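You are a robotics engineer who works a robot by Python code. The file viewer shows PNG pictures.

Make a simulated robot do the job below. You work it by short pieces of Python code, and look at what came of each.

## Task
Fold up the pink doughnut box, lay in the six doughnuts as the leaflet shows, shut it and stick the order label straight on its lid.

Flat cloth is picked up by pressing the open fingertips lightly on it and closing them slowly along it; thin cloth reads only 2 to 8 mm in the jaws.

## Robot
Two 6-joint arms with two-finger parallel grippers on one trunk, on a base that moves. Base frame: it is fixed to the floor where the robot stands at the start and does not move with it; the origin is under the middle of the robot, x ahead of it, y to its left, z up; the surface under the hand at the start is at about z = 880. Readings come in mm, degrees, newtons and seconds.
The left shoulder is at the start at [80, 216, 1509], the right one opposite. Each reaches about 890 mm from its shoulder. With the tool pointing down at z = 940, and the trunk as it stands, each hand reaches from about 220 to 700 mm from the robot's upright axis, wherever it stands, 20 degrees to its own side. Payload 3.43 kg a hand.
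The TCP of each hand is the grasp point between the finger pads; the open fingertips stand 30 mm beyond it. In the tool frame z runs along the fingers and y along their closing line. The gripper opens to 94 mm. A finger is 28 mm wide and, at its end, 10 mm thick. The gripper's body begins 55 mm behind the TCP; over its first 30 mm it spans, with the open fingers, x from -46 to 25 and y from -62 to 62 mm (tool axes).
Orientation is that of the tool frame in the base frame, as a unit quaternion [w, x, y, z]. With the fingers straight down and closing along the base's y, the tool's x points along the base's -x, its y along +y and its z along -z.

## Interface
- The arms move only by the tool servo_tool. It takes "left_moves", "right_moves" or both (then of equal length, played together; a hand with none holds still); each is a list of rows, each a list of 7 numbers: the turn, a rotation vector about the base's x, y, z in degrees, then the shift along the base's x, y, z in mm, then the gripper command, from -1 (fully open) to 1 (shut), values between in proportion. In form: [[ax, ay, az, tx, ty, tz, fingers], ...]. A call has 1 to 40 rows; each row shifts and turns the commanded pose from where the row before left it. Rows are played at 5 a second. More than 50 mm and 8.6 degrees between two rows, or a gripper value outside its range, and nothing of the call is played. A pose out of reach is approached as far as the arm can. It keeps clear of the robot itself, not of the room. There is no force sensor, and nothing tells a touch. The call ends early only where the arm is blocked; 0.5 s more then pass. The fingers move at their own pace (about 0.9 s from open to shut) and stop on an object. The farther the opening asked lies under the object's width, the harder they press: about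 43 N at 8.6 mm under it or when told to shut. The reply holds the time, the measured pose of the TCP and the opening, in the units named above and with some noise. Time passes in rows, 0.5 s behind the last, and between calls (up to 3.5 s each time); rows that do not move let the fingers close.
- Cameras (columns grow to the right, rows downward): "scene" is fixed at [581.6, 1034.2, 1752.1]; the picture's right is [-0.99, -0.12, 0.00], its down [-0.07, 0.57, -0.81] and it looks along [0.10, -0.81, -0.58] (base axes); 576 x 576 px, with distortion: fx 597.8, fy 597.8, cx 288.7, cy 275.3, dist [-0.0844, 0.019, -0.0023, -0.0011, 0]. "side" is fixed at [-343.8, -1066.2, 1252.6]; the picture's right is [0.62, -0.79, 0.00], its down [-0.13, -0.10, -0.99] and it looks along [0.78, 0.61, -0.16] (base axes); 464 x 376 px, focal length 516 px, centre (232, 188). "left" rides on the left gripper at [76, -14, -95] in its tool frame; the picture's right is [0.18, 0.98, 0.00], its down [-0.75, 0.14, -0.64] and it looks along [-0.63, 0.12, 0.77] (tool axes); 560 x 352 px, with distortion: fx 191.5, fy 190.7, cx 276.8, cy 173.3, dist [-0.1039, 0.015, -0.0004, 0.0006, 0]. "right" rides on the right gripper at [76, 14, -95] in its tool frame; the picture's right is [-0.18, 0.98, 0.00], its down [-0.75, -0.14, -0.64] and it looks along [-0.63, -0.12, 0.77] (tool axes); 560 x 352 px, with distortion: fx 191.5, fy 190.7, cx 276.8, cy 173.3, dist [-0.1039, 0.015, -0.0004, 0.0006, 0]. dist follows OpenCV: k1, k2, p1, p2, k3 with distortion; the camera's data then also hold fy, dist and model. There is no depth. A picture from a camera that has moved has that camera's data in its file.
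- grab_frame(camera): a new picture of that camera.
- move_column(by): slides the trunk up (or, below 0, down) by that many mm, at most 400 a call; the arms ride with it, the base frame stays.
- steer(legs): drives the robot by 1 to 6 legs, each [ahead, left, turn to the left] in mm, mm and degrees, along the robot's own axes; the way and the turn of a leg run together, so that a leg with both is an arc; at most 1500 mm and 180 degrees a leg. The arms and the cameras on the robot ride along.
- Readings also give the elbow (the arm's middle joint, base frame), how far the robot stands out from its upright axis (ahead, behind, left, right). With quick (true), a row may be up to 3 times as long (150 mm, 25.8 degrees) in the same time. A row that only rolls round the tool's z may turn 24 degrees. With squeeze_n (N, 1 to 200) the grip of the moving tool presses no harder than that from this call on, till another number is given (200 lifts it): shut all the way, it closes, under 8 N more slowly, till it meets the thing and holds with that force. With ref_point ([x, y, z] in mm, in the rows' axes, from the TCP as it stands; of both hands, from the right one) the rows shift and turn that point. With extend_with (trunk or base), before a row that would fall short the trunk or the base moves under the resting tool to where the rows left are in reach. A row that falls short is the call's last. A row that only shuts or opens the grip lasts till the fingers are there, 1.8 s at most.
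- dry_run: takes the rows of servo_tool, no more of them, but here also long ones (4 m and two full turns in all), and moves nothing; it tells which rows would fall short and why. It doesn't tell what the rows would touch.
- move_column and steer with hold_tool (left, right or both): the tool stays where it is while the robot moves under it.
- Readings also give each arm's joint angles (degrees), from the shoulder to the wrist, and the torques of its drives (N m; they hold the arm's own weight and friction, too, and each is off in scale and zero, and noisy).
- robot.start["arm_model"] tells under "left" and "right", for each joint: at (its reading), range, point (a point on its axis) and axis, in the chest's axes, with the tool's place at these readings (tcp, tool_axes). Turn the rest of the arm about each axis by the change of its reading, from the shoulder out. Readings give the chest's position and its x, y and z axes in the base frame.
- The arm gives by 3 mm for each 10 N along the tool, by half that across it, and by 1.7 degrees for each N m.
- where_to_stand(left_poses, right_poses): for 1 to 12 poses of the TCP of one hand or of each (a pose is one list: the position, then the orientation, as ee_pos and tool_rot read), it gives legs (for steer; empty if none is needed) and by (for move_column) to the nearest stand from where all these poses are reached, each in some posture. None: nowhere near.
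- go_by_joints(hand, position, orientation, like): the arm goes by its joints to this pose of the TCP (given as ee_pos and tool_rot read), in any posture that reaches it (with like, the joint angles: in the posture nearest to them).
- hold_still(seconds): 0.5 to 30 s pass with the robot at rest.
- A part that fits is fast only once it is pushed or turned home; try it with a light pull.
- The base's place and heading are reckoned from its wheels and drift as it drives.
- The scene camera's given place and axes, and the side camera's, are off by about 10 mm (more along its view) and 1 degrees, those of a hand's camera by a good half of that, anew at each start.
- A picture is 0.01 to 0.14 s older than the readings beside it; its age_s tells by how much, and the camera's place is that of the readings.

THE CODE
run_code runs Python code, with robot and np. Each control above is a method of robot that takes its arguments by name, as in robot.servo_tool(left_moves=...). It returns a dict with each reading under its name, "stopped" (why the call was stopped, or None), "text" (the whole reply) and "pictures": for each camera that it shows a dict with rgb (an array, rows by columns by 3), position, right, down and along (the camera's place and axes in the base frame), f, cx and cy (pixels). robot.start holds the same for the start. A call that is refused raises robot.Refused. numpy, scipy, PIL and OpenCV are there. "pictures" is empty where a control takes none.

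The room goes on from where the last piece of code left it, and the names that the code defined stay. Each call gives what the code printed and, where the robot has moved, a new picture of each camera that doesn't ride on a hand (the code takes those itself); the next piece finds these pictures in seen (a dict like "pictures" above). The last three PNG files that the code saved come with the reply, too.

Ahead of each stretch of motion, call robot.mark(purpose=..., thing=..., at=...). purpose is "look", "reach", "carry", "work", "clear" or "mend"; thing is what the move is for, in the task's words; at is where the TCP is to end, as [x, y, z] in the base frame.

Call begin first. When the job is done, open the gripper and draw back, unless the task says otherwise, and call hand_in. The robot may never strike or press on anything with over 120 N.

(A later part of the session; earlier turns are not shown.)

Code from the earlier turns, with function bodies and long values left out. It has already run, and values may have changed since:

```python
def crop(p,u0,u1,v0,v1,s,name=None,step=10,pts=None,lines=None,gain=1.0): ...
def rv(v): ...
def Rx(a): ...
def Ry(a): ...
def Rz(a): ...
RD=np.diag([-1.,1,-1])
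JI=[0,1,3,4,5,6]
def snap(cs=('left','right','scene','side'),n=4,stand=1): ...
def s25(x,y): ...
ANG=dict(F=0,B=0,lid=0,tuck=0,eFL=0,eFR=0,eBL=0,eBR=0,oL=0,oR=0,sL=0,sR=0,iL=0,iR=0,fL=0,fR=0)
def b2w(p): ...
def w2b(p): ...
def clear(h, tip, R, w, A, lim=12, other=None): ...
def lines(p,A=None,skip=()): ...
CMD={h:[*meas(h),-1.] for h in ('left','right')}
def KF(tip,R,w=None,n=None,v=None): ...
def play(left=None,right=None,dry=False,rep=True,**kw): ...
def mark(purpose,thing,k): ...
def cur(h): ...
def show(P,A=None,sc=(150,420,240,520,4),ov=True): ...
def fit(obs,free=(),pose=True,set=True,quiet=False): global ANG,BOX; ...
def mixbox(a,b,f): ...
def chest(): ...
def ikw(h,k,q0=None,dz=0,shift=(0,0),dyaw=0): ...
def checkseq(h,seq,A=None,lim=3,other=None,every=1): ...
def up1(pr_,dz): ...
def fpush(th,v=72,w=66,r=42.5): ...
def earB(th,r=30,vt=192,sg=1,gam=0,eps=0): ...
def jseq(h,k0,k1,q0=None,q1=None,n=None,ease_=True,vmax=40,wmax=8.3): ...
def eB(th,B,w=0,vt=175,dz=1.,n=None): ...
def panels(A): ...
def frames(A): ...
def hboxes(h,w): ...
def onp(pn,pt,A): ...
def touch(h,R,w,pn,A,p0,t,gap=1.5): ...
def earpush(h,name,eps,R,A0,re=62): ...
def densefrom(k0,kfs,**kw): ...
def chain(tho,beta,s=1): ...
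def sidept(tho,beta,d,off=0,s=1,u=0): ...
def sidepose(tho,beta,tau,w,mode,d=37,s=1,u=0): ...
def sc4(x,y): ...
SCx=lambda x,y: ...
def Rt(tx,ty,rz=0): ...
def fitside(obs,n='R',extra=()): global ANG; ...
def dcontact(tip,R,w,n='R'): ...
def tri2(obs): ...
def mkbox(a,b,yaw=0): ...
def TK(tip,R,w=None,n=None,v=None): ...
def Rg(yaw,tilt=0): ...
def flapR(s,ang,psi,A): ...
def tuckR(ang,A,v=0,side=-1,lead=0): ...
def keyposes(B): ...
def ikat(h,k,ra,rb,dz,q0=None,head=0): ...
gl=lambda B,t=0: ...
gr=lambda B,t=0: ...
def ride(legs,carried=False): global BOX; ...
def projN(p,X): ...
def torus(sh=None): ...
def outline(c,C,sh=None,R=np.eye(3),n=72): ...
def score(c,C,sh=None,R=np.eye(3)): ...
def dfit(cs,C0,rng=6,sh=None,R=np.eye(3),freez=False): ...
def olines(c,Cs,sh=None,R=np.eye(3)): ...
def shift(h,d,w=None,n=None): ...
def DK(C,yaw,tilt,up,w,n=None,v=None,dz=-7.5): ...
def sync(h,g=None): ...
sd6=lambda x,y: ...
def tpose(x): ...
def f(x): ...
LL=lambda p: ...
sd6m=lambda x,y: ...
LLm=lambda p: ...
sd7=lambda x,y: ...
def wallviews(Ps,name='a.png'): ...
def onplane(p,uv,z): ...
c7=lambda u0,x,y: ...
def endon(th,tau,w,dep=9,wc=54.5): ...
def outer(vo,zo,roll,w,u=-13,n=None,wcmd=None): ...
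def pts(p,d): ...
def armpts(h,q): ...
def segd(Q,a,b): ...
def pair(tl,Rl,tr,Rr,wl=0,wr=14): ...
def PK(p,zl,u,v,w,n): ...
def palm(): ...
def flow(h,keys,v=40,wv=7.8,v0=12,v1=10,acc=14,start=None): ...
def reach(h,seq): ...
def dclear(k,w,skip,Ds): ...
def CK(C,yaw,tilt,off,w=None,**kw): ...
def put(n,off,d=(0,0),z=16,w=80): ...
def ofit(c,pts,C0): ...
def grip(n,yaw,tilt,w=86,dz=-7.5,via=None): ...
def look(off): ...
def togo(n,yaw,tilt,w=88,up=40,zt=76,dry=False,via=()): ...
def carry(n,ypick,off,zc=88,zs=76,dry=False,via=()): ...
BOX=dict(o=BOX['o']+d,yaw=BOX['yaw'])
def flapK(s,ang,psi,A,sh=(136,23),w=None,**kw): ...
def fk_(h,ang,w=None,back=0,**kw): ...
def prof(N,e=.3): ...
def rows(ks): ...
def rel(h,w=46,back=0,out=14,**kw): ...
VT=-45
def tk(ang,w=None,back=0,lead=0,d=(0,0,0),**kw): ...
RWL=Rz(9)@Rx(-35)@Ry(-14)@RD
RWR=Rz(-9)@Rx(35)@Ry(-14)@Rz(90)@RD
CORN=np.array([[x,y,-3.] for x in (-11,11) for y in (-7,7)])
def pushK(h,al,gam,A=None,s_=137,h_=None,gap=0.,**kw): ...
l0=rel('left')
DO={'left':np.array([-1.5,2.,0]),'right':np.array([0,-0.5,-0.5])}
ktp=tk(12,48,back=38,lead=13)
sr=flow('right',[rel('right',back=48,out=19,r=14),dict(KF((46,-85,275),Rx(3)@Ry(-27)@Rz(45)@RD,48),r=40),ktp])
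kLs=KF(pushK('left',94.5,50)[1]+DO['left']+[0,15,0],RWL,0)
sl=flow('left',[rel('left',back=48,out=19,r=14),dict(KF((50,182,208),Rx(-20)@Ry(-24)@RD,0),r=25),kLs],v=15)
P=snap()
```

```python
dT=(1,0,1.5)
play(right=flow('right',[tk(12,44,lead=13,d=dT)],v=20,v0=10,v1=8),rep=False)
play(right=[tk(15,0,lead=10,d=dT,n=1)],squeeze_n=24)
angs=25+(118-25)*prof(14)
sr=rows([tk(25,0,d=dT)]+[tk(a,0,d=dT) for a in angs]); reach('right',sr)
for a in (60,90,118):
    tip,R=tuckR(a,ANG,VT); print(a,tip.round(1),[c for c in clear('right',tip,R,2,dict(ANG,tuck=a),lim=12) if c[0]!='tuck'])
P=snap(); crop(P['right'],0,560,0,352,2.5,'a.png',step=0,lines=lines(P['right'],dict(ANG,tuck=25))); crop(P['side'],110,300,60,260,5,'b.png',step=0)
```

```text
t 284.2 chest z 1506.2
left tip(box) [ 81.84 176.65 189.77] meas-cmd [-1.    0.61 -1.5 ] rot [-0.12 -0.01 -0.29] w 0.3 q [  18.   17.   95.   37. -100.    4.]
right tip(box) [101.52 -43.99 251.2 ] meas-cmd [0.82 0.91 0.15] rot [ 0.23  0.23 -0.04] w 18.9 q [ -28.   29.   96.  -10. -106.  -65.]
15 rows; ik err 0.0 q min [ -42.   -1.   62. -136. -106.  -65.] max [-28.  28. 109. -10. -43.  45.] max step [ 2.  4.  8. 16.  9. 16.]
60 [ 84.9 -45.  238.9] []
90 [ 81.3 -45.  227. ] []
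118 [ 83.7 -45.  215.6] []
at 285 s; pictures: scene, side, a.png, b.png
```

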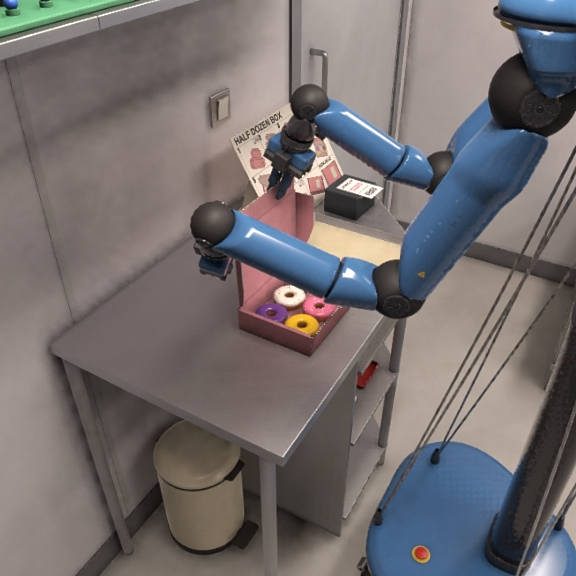

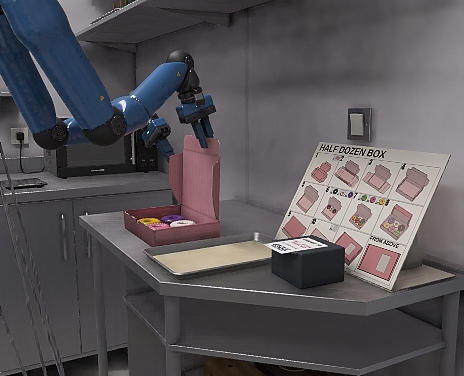

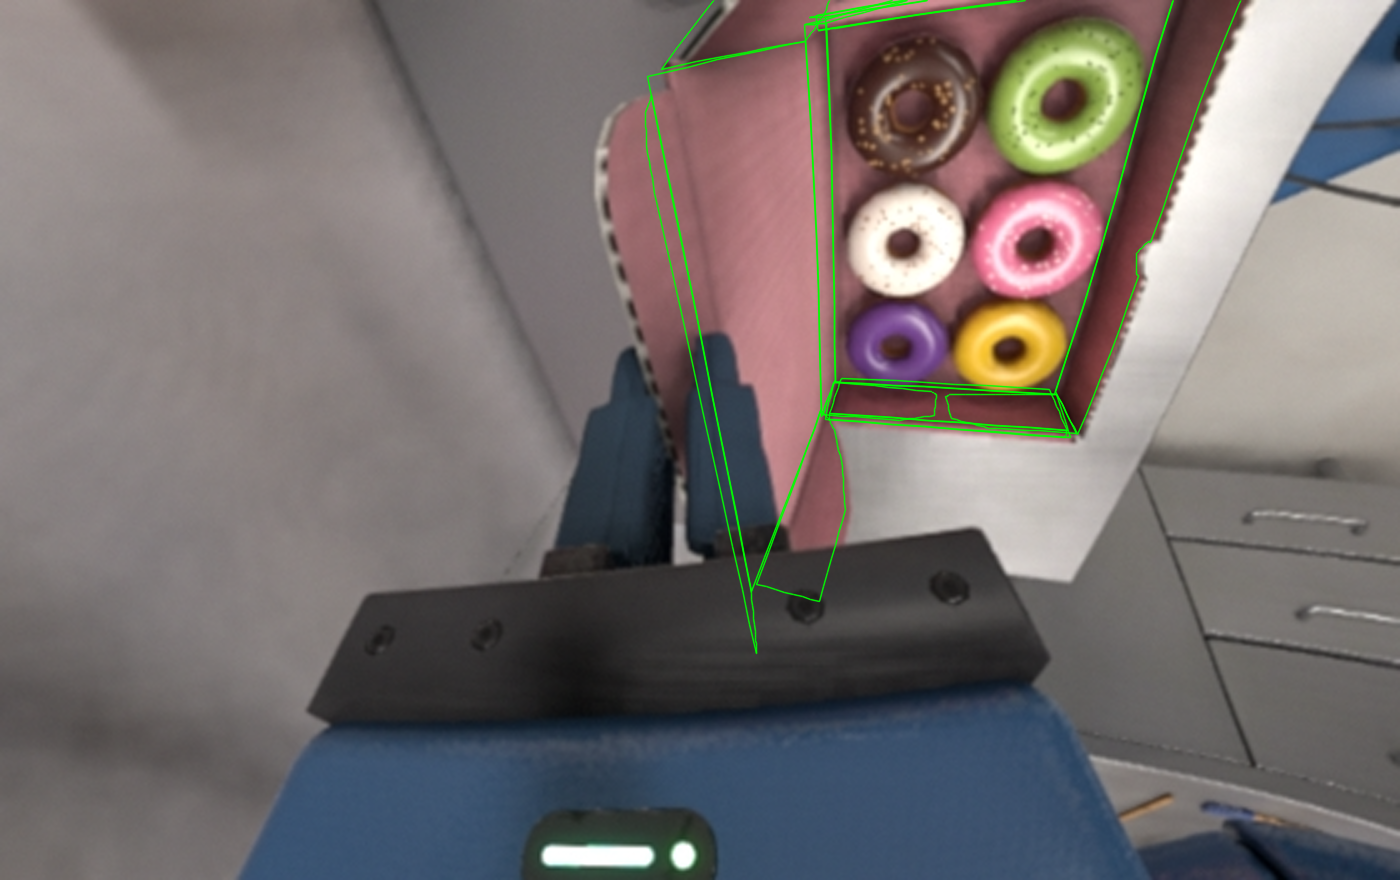

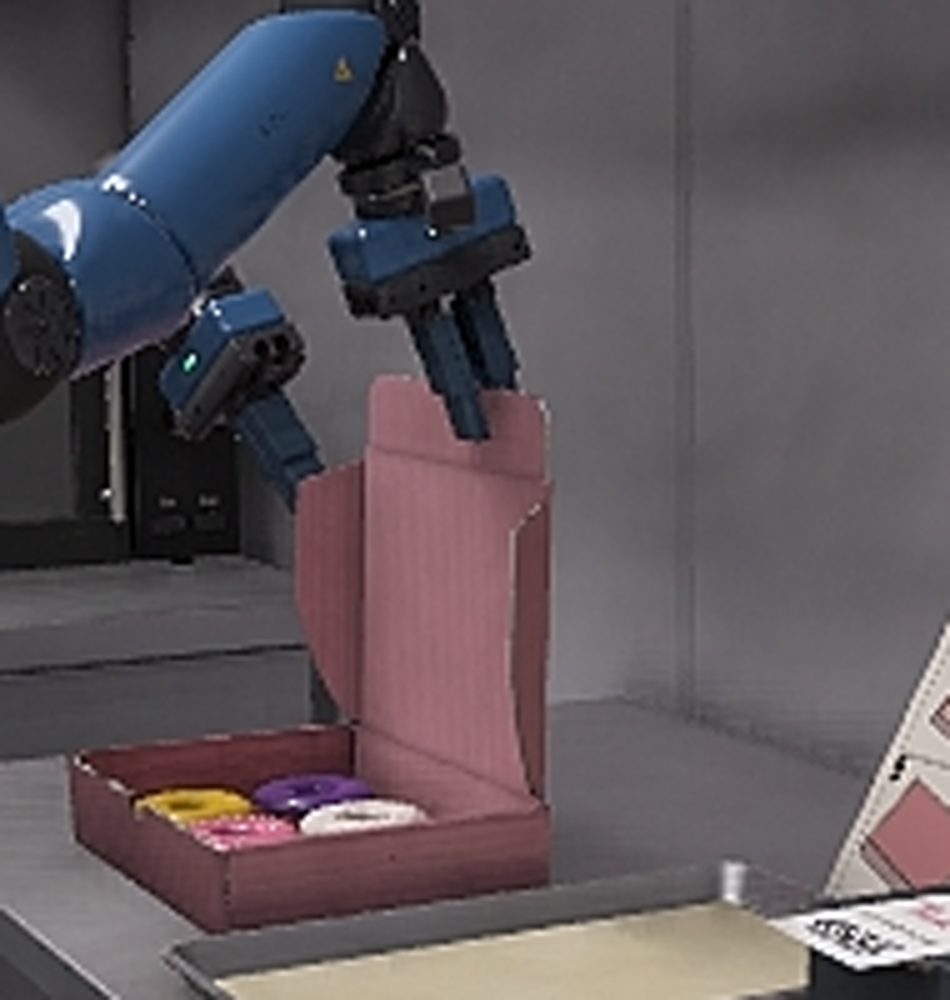

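```python
P=snap(); print({k:v for k,v in robot.grab_frame(camera='side').items() if k in('t','right_gripper_width','text')})
crop(P['right'],0,560,0,352,2.5,'a.png',step=0,lines=lines(P['right'],dict(ANG,tuck=25))); crop(P['side'],110,300,60,260,5,'b.png',step=0)
```

```text
{'text': 'taken'}
at 285 s; pictures: a.png, b.png
```

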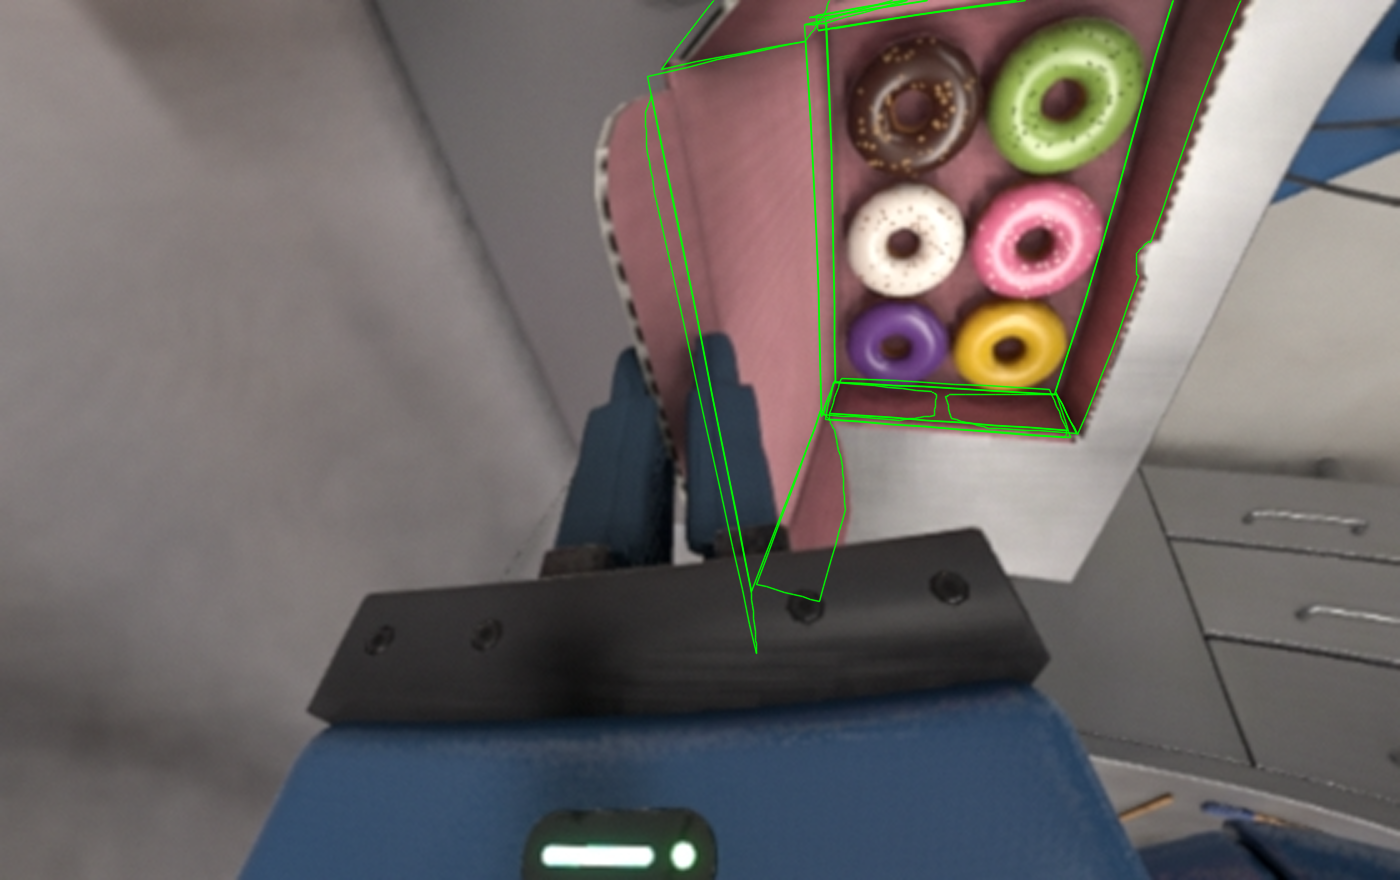

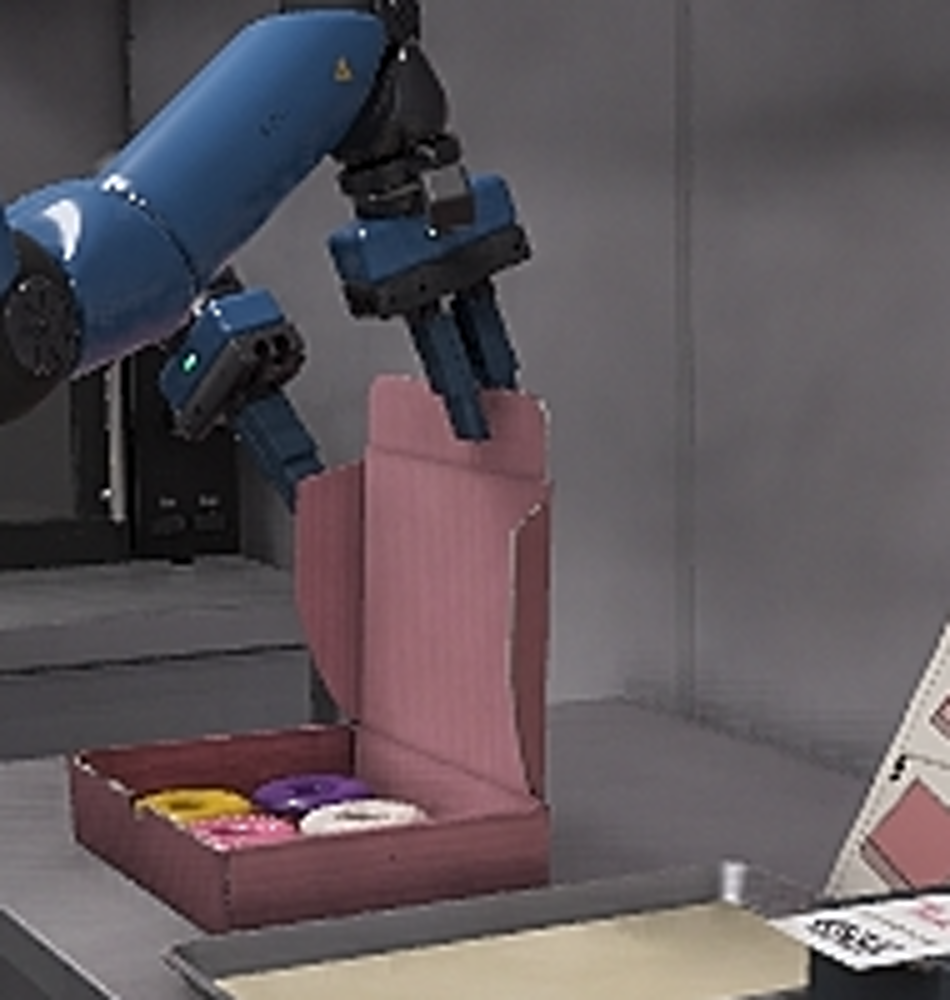

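```python
play(right=[tk(15,0,lead=10,d=dT,n=1)],squeeze_n=200)
P=snap(); crop(P['right'],0,560,0,352,2.5,'a.png',step=0,lines=lines(P['right'],dict(ANG,tuck=25))); crop(P['side'],110,300,60,260,5,'b.png',step=0)
```

```text
t 284.9 chest z 1507.3
left tip(box) [ 81.38 176.55 190.01] meas-cmd [-1.47  0.51 -1.26] rot [-0.12 -0.04 -0.29] w 0.3 q [  18.   17.   95.   37. -100.    4.]
right tip(box) [102.12 -44.38 252.46] meas-cmd [1.68 0.5  1.5 ] rot [0.22 0.77 0.1 ] w 4.9 q [ -28.   29.   95.  -10. -106.  -65.]
at 285 s; pictures: scene, side, a.png, b.png
```

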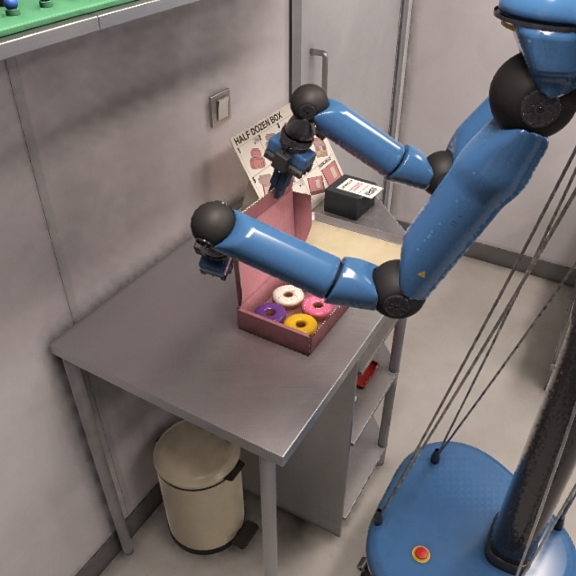

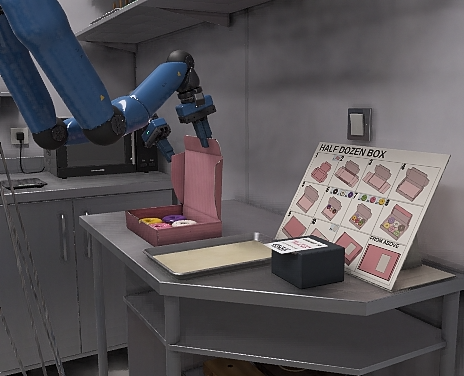

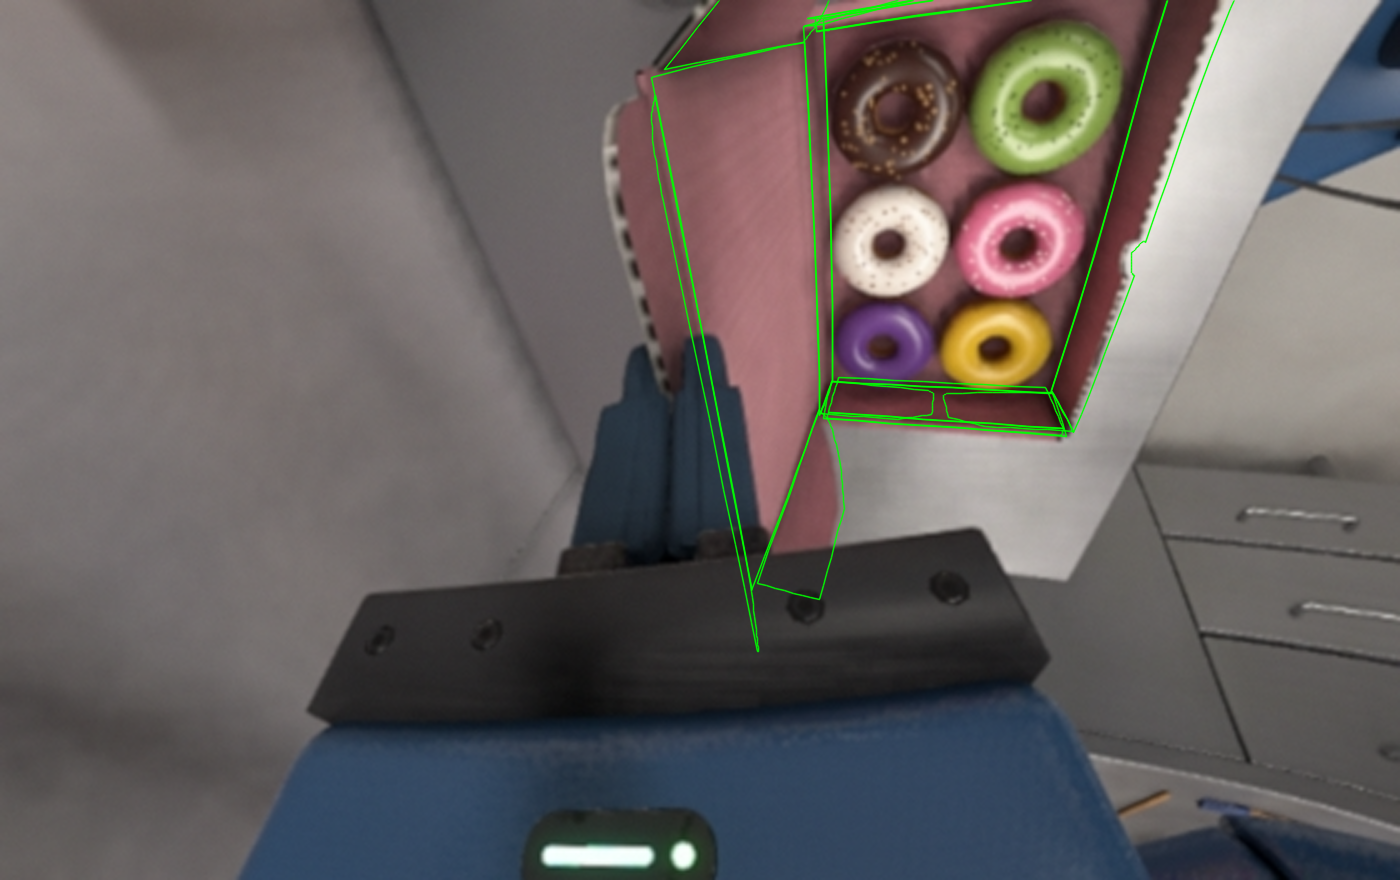

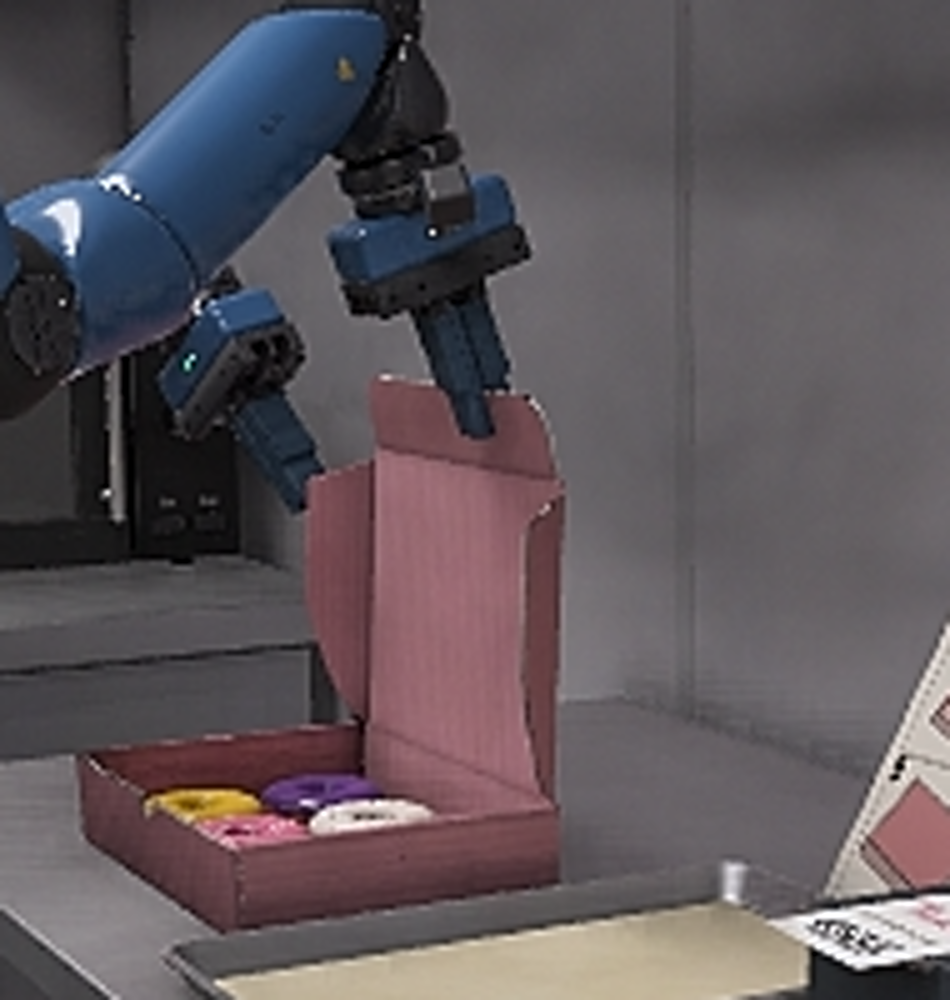

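```python
BOX=dict(o=b2w((4.5,0,0)),yaw=BOX['yaw'])
Cr=b2w(onp('lid',(314,VT),ANG)+[-1,0,1.5]); ax=Rz(BOX['yaw'])@np.array([0,-1.,0])
T0,R0,g0=CMD['right']; print(R0.T@(Cr-(T0+30*R0[:,2])))
def about(a,T0=T0,R0=R0): Q=rv(ax*a); return (Cr+Q@(T0-Cr),Q@R0,1.)
sr=[about(a) for a in 97*prof(15)]; reach('right',sr)
checkseq('right',sr[-1:],A=dict(ANG,tuck=118),lim=12)
mark('work','tuck flap of the lid',sr[-1][0])
play(right=sr)
P=snap(); crop(P['right'],0,560,0,352,2.5,'a.png',step=0,lines=lines(P['right'],dict(ANG,tuck=114))); crop(P['side'],110,300,60,260,5,'b.png',step=0)
crop(P['left'],0,560,0,352,2.5,'c.png',step=0,gain=1.2,lines=lines(P['left'],dict(ANG,tuck=114)))
```

```text
[ 0.    0.74 24.7 ]
15 rows; ik err 0.0 q min [ -42.   -1.   55. -141. -102.  -65.] max [-29.  25. 108. -13. -43.  50.] max step [ 2.  4.  9. 16.  8. 16.]
0 [('tuck', 'tip+', -0.5), ('tuck', 'fing+', 5.0), ('tuck', 'tip-', -0.7), ('tuck', 'fing-', 5.0)]
t 288.4 chest z 1506.7
left tip(box) [ 77.75 176.63 189.42] meas-cmd [-0.58  0.6  -1.84] rot [-0.12  0.01 -0.28] w 0.3 q [  18.   17.   95.   37. -100.    4.]
right tip(box) [ 84.41 -43.98 216.61] meas-cmd [ 2.22  0.91 -0.  ] rot [-0.15  0.73  0.16] w 1.4 q [ -39.    9.   57. -140.  -63.   49.]
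at 288 s; pictures: scene, side, a.png, b.png, c.png
```

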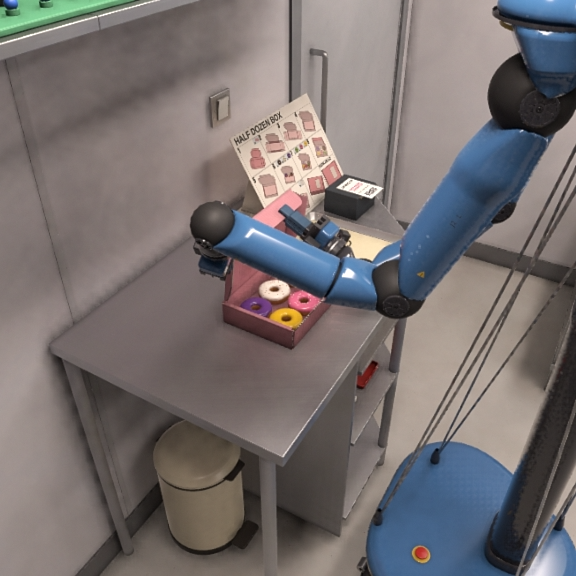

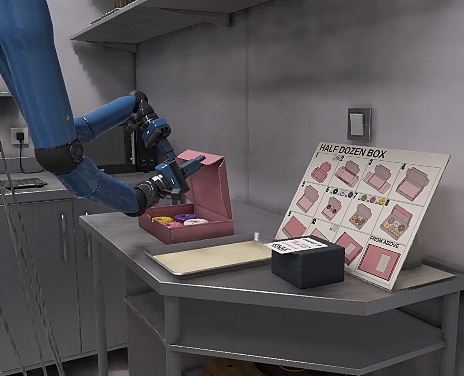

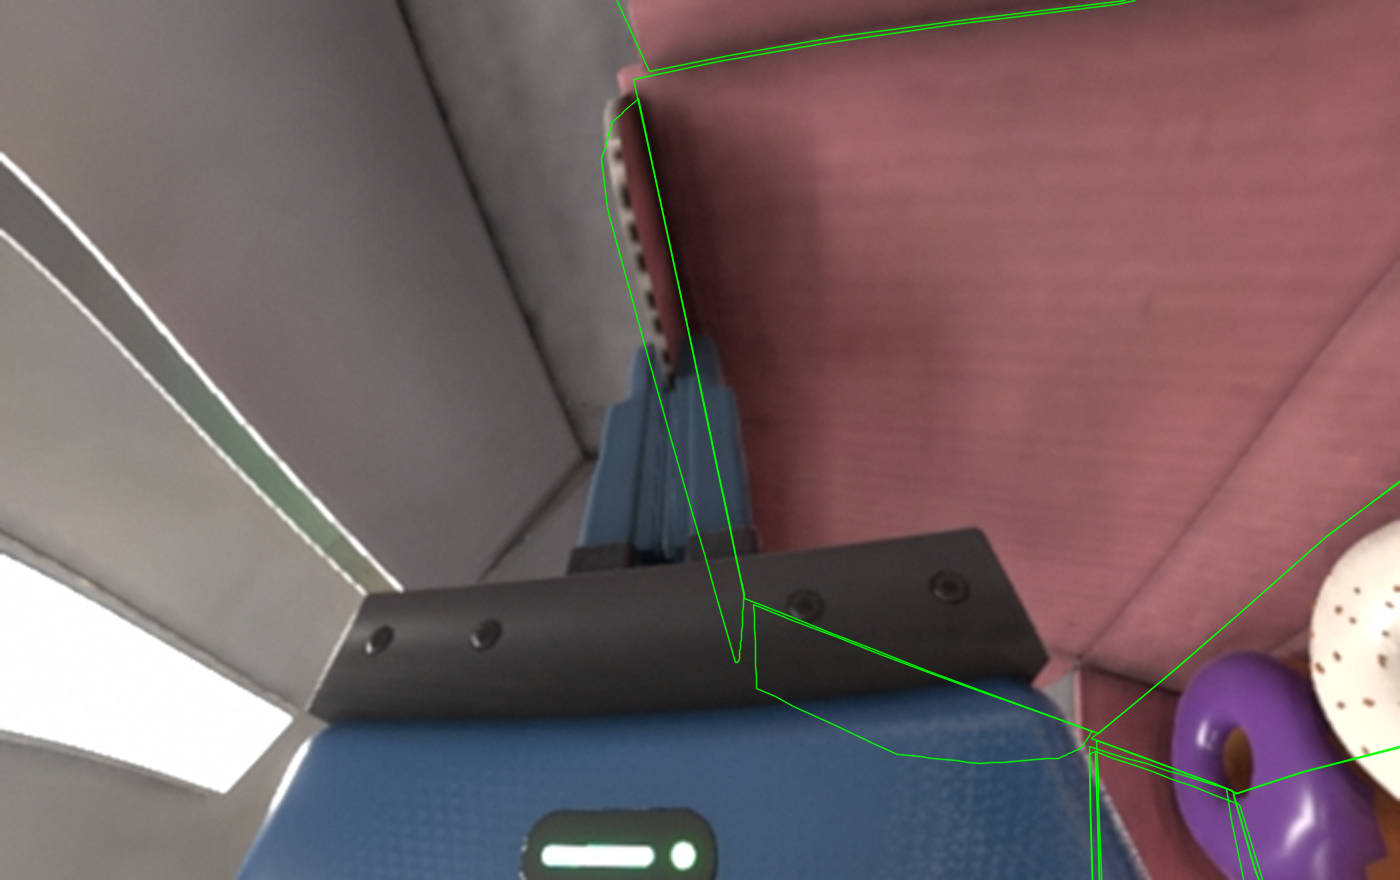

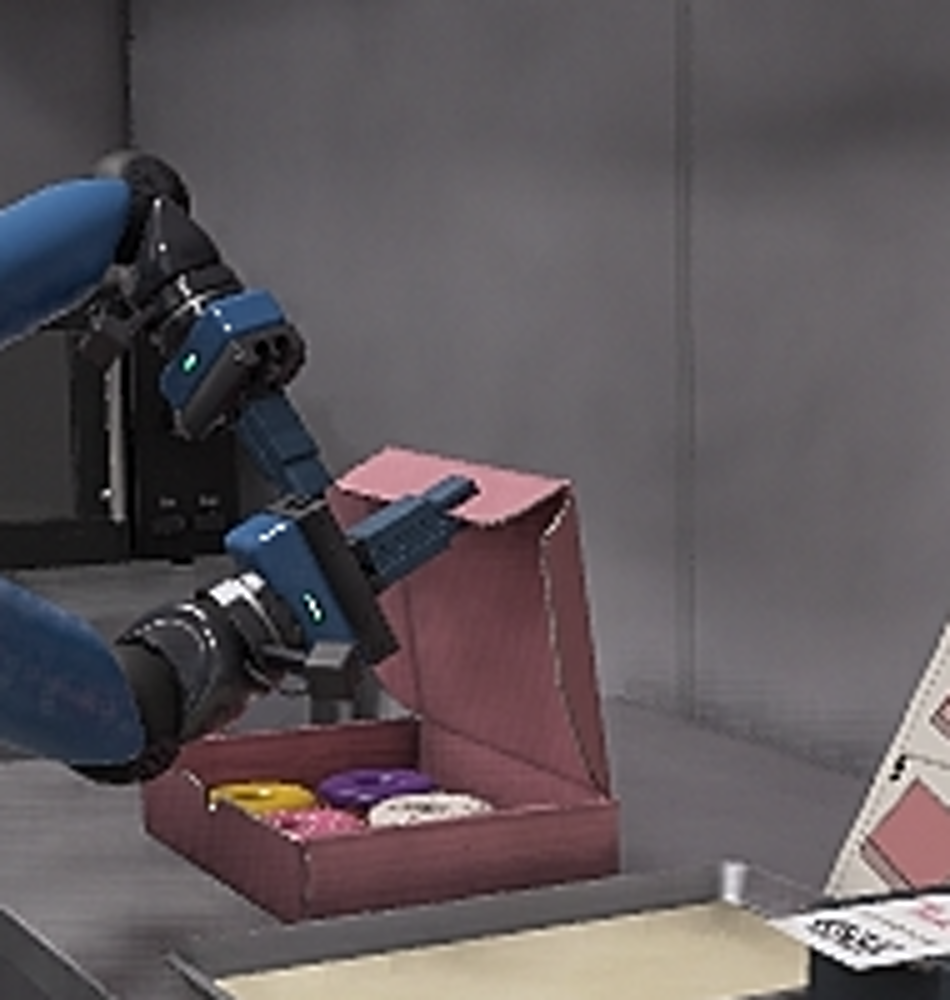

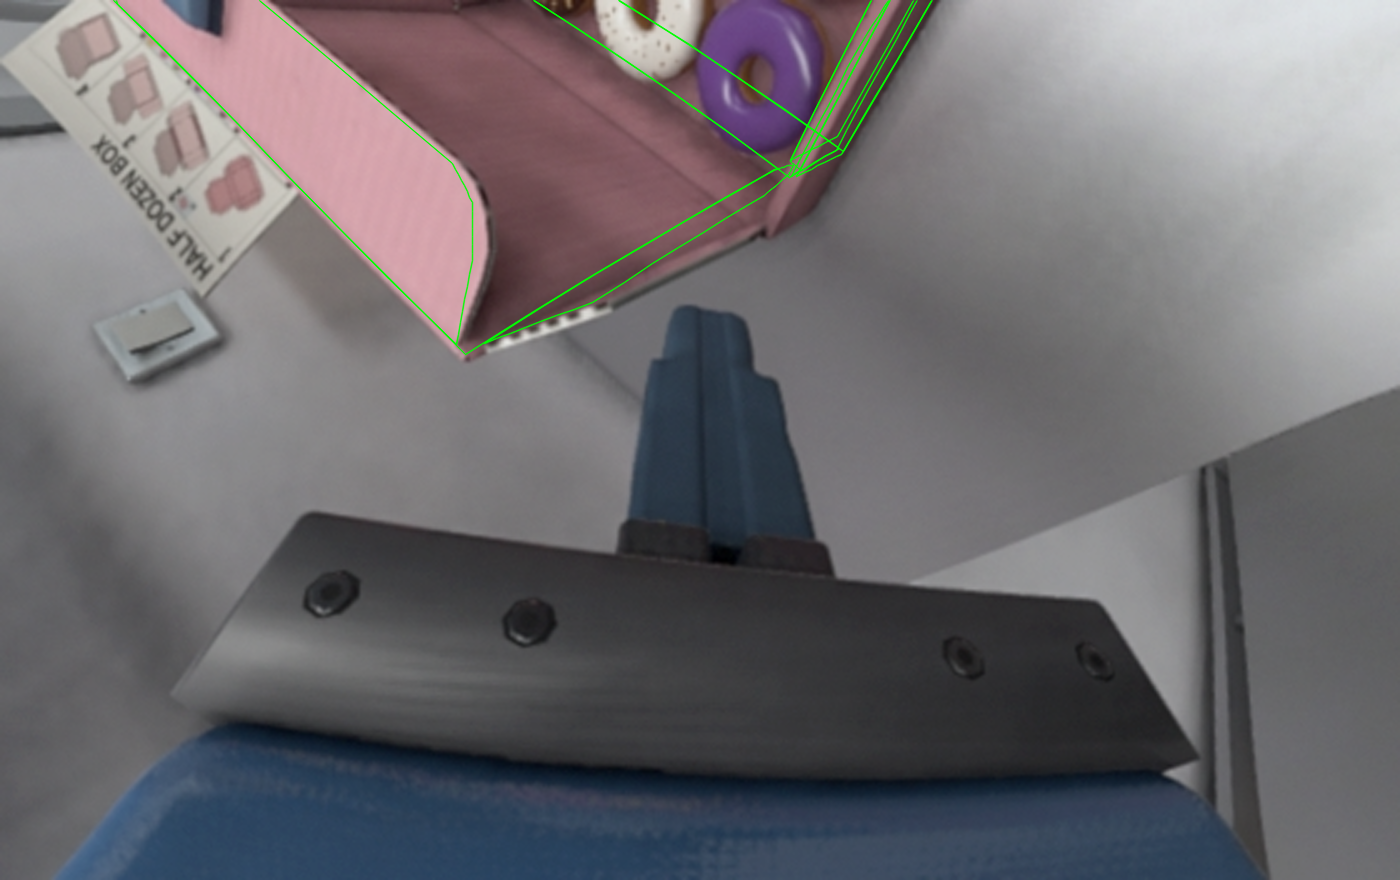

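```python
BOX=dict(o=b2w((33,0,0)),yaw=BOX['yaw']); ANG.update(B=86,lid=14,tuck=108)
show(P,ANG,sc=(200,360,170,360,6))
```

```text
at 288 s; pictures: a.png, b.png, c.png
```

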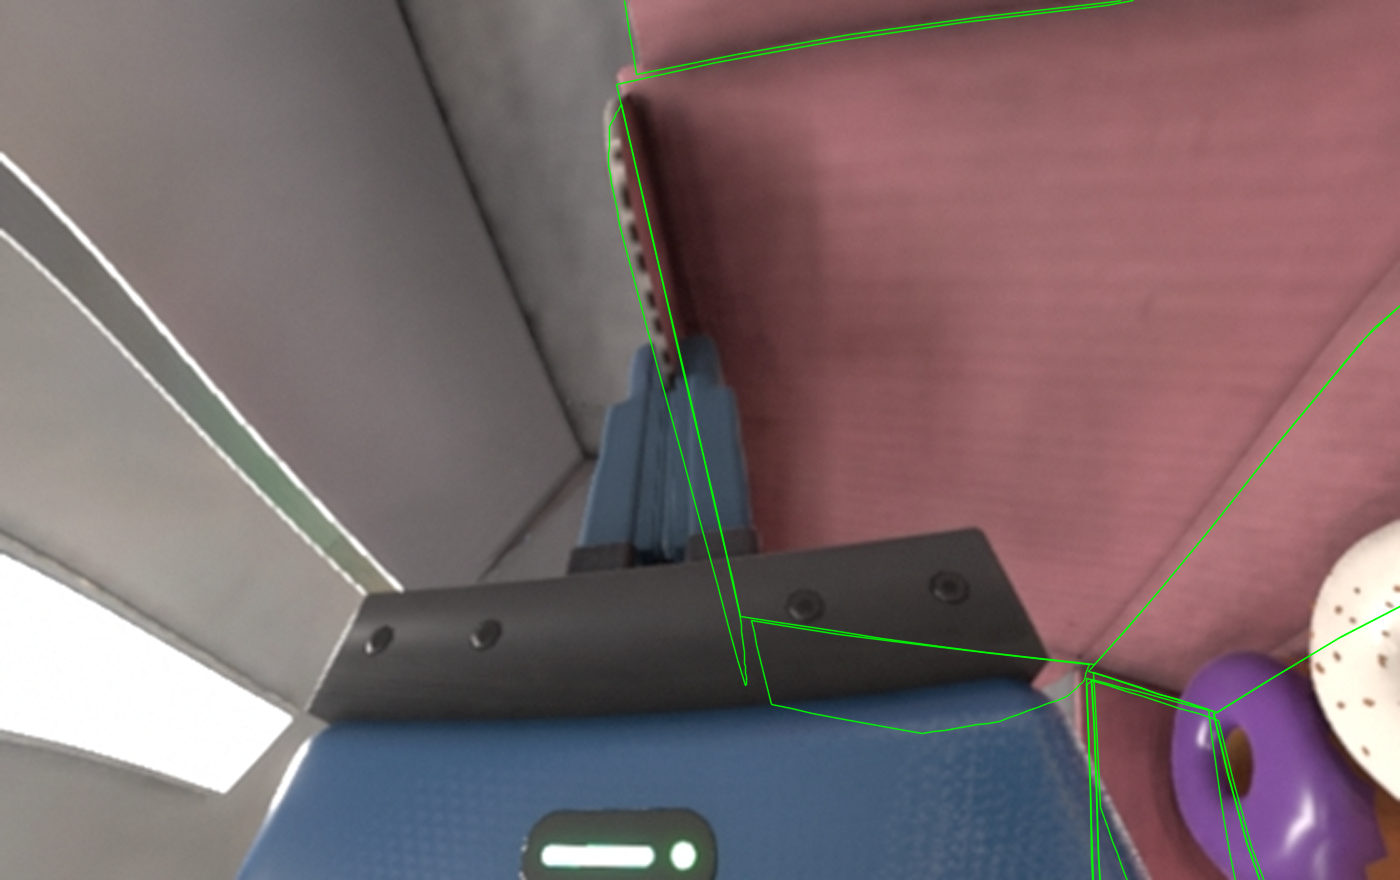

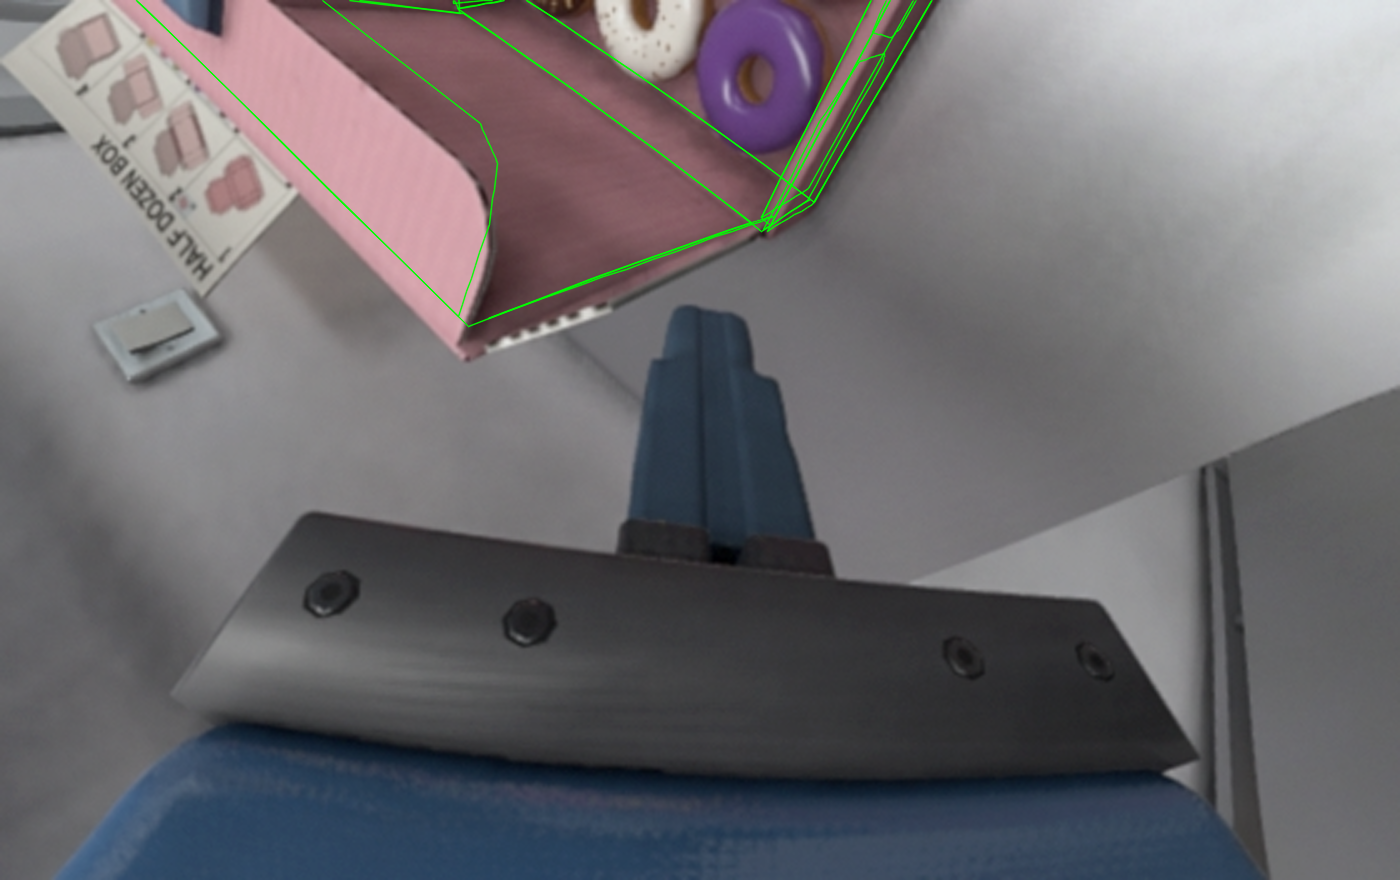

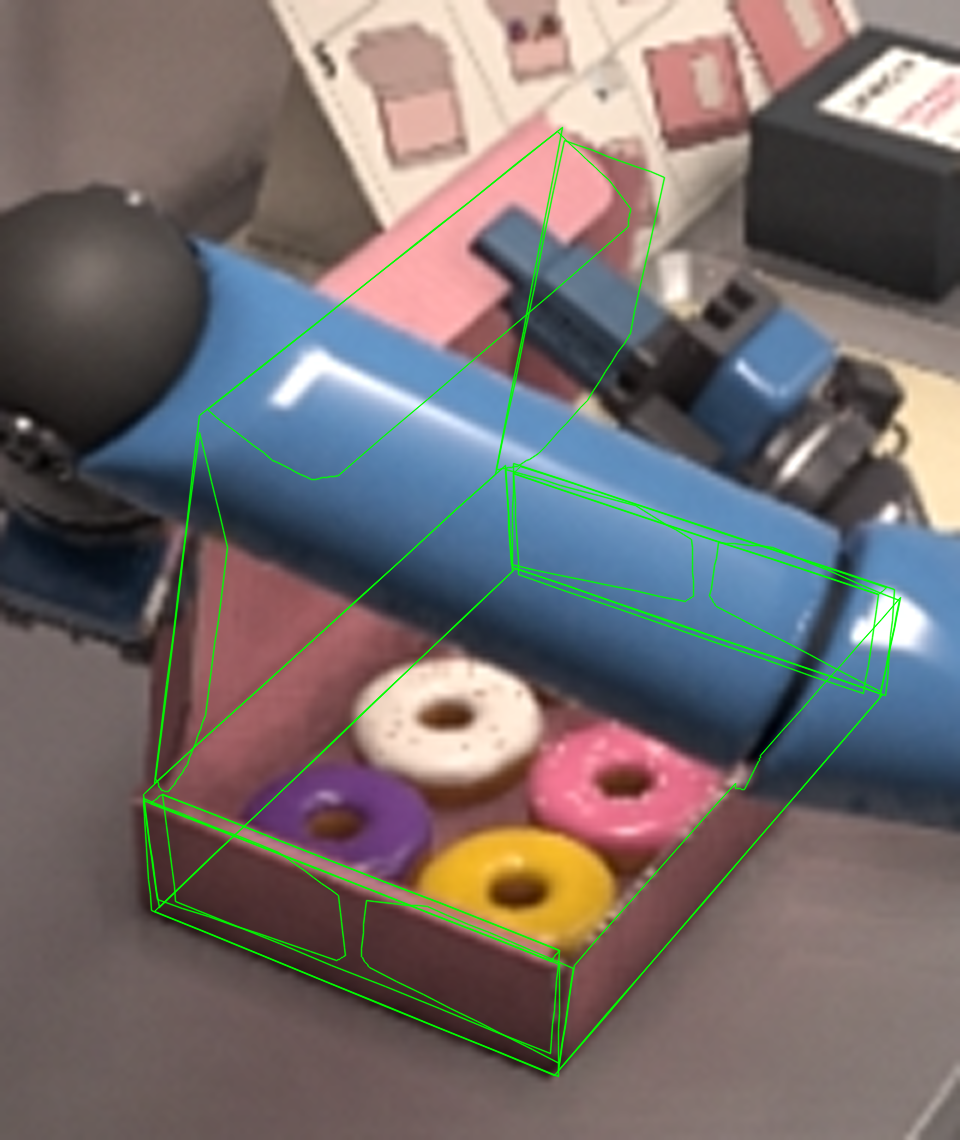

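```python
R_,L_,S_=P['right'],P['left'],P['scene']
sc6=lambda x,y:(200+(x+.5)/6-.5,170+(y+.5)/6-.5)
HL=((140.5,-130),(140.5,130))
obs=[(R_,'lid',(315.5,-124),s25(622,70)),(R_,'B',HL,s25(1090,648)),(R_,'B',HL,s25(1250,447)),(R_,'B',HL,s25(1395,265)),
(L_,'lid',(315.5,124),s25(467,358)),(L_,'fL',(293,167),s25(612,306)),(L_,'oL',(89,188.5),s25(770,236)),(L_,'B',HL,s25(500,32)),(L_,'B',HL,s25(700,192)),(L_,'tuck',((361,-100),(361,100)),s25(400,112)),
(S_,'oL',(89,188),sc6(135,800)),(S_,'oL',(-89,134),sc6(553,1075)),(S_,'lid',(315.5,-124),sc6(547,115))]
fit(obs,('B','lid','tuck','fL'))
show(P,ANG,sc=(200,360,170,360,6))
```

```text
box table frame [ 211.82 -386.21] -1.72 {'B': 81.9, 'lid': 16.1, 'tuck': 102.7, 'fL': 49.6} sd [1.4 1.1 0.5 2.5 2.8 2.7 1.4]
  res [ 1.   0.3  1.6  2.5  2.9  0.1 -0.2  0.2 -0.1 -3.6 -0.3 -2.6 -0.7  0.   0.5 -1.5 -0.9 -0.1  0.1 -0. ]
at 288 s; pictures: a.png, b.png, c.png
```

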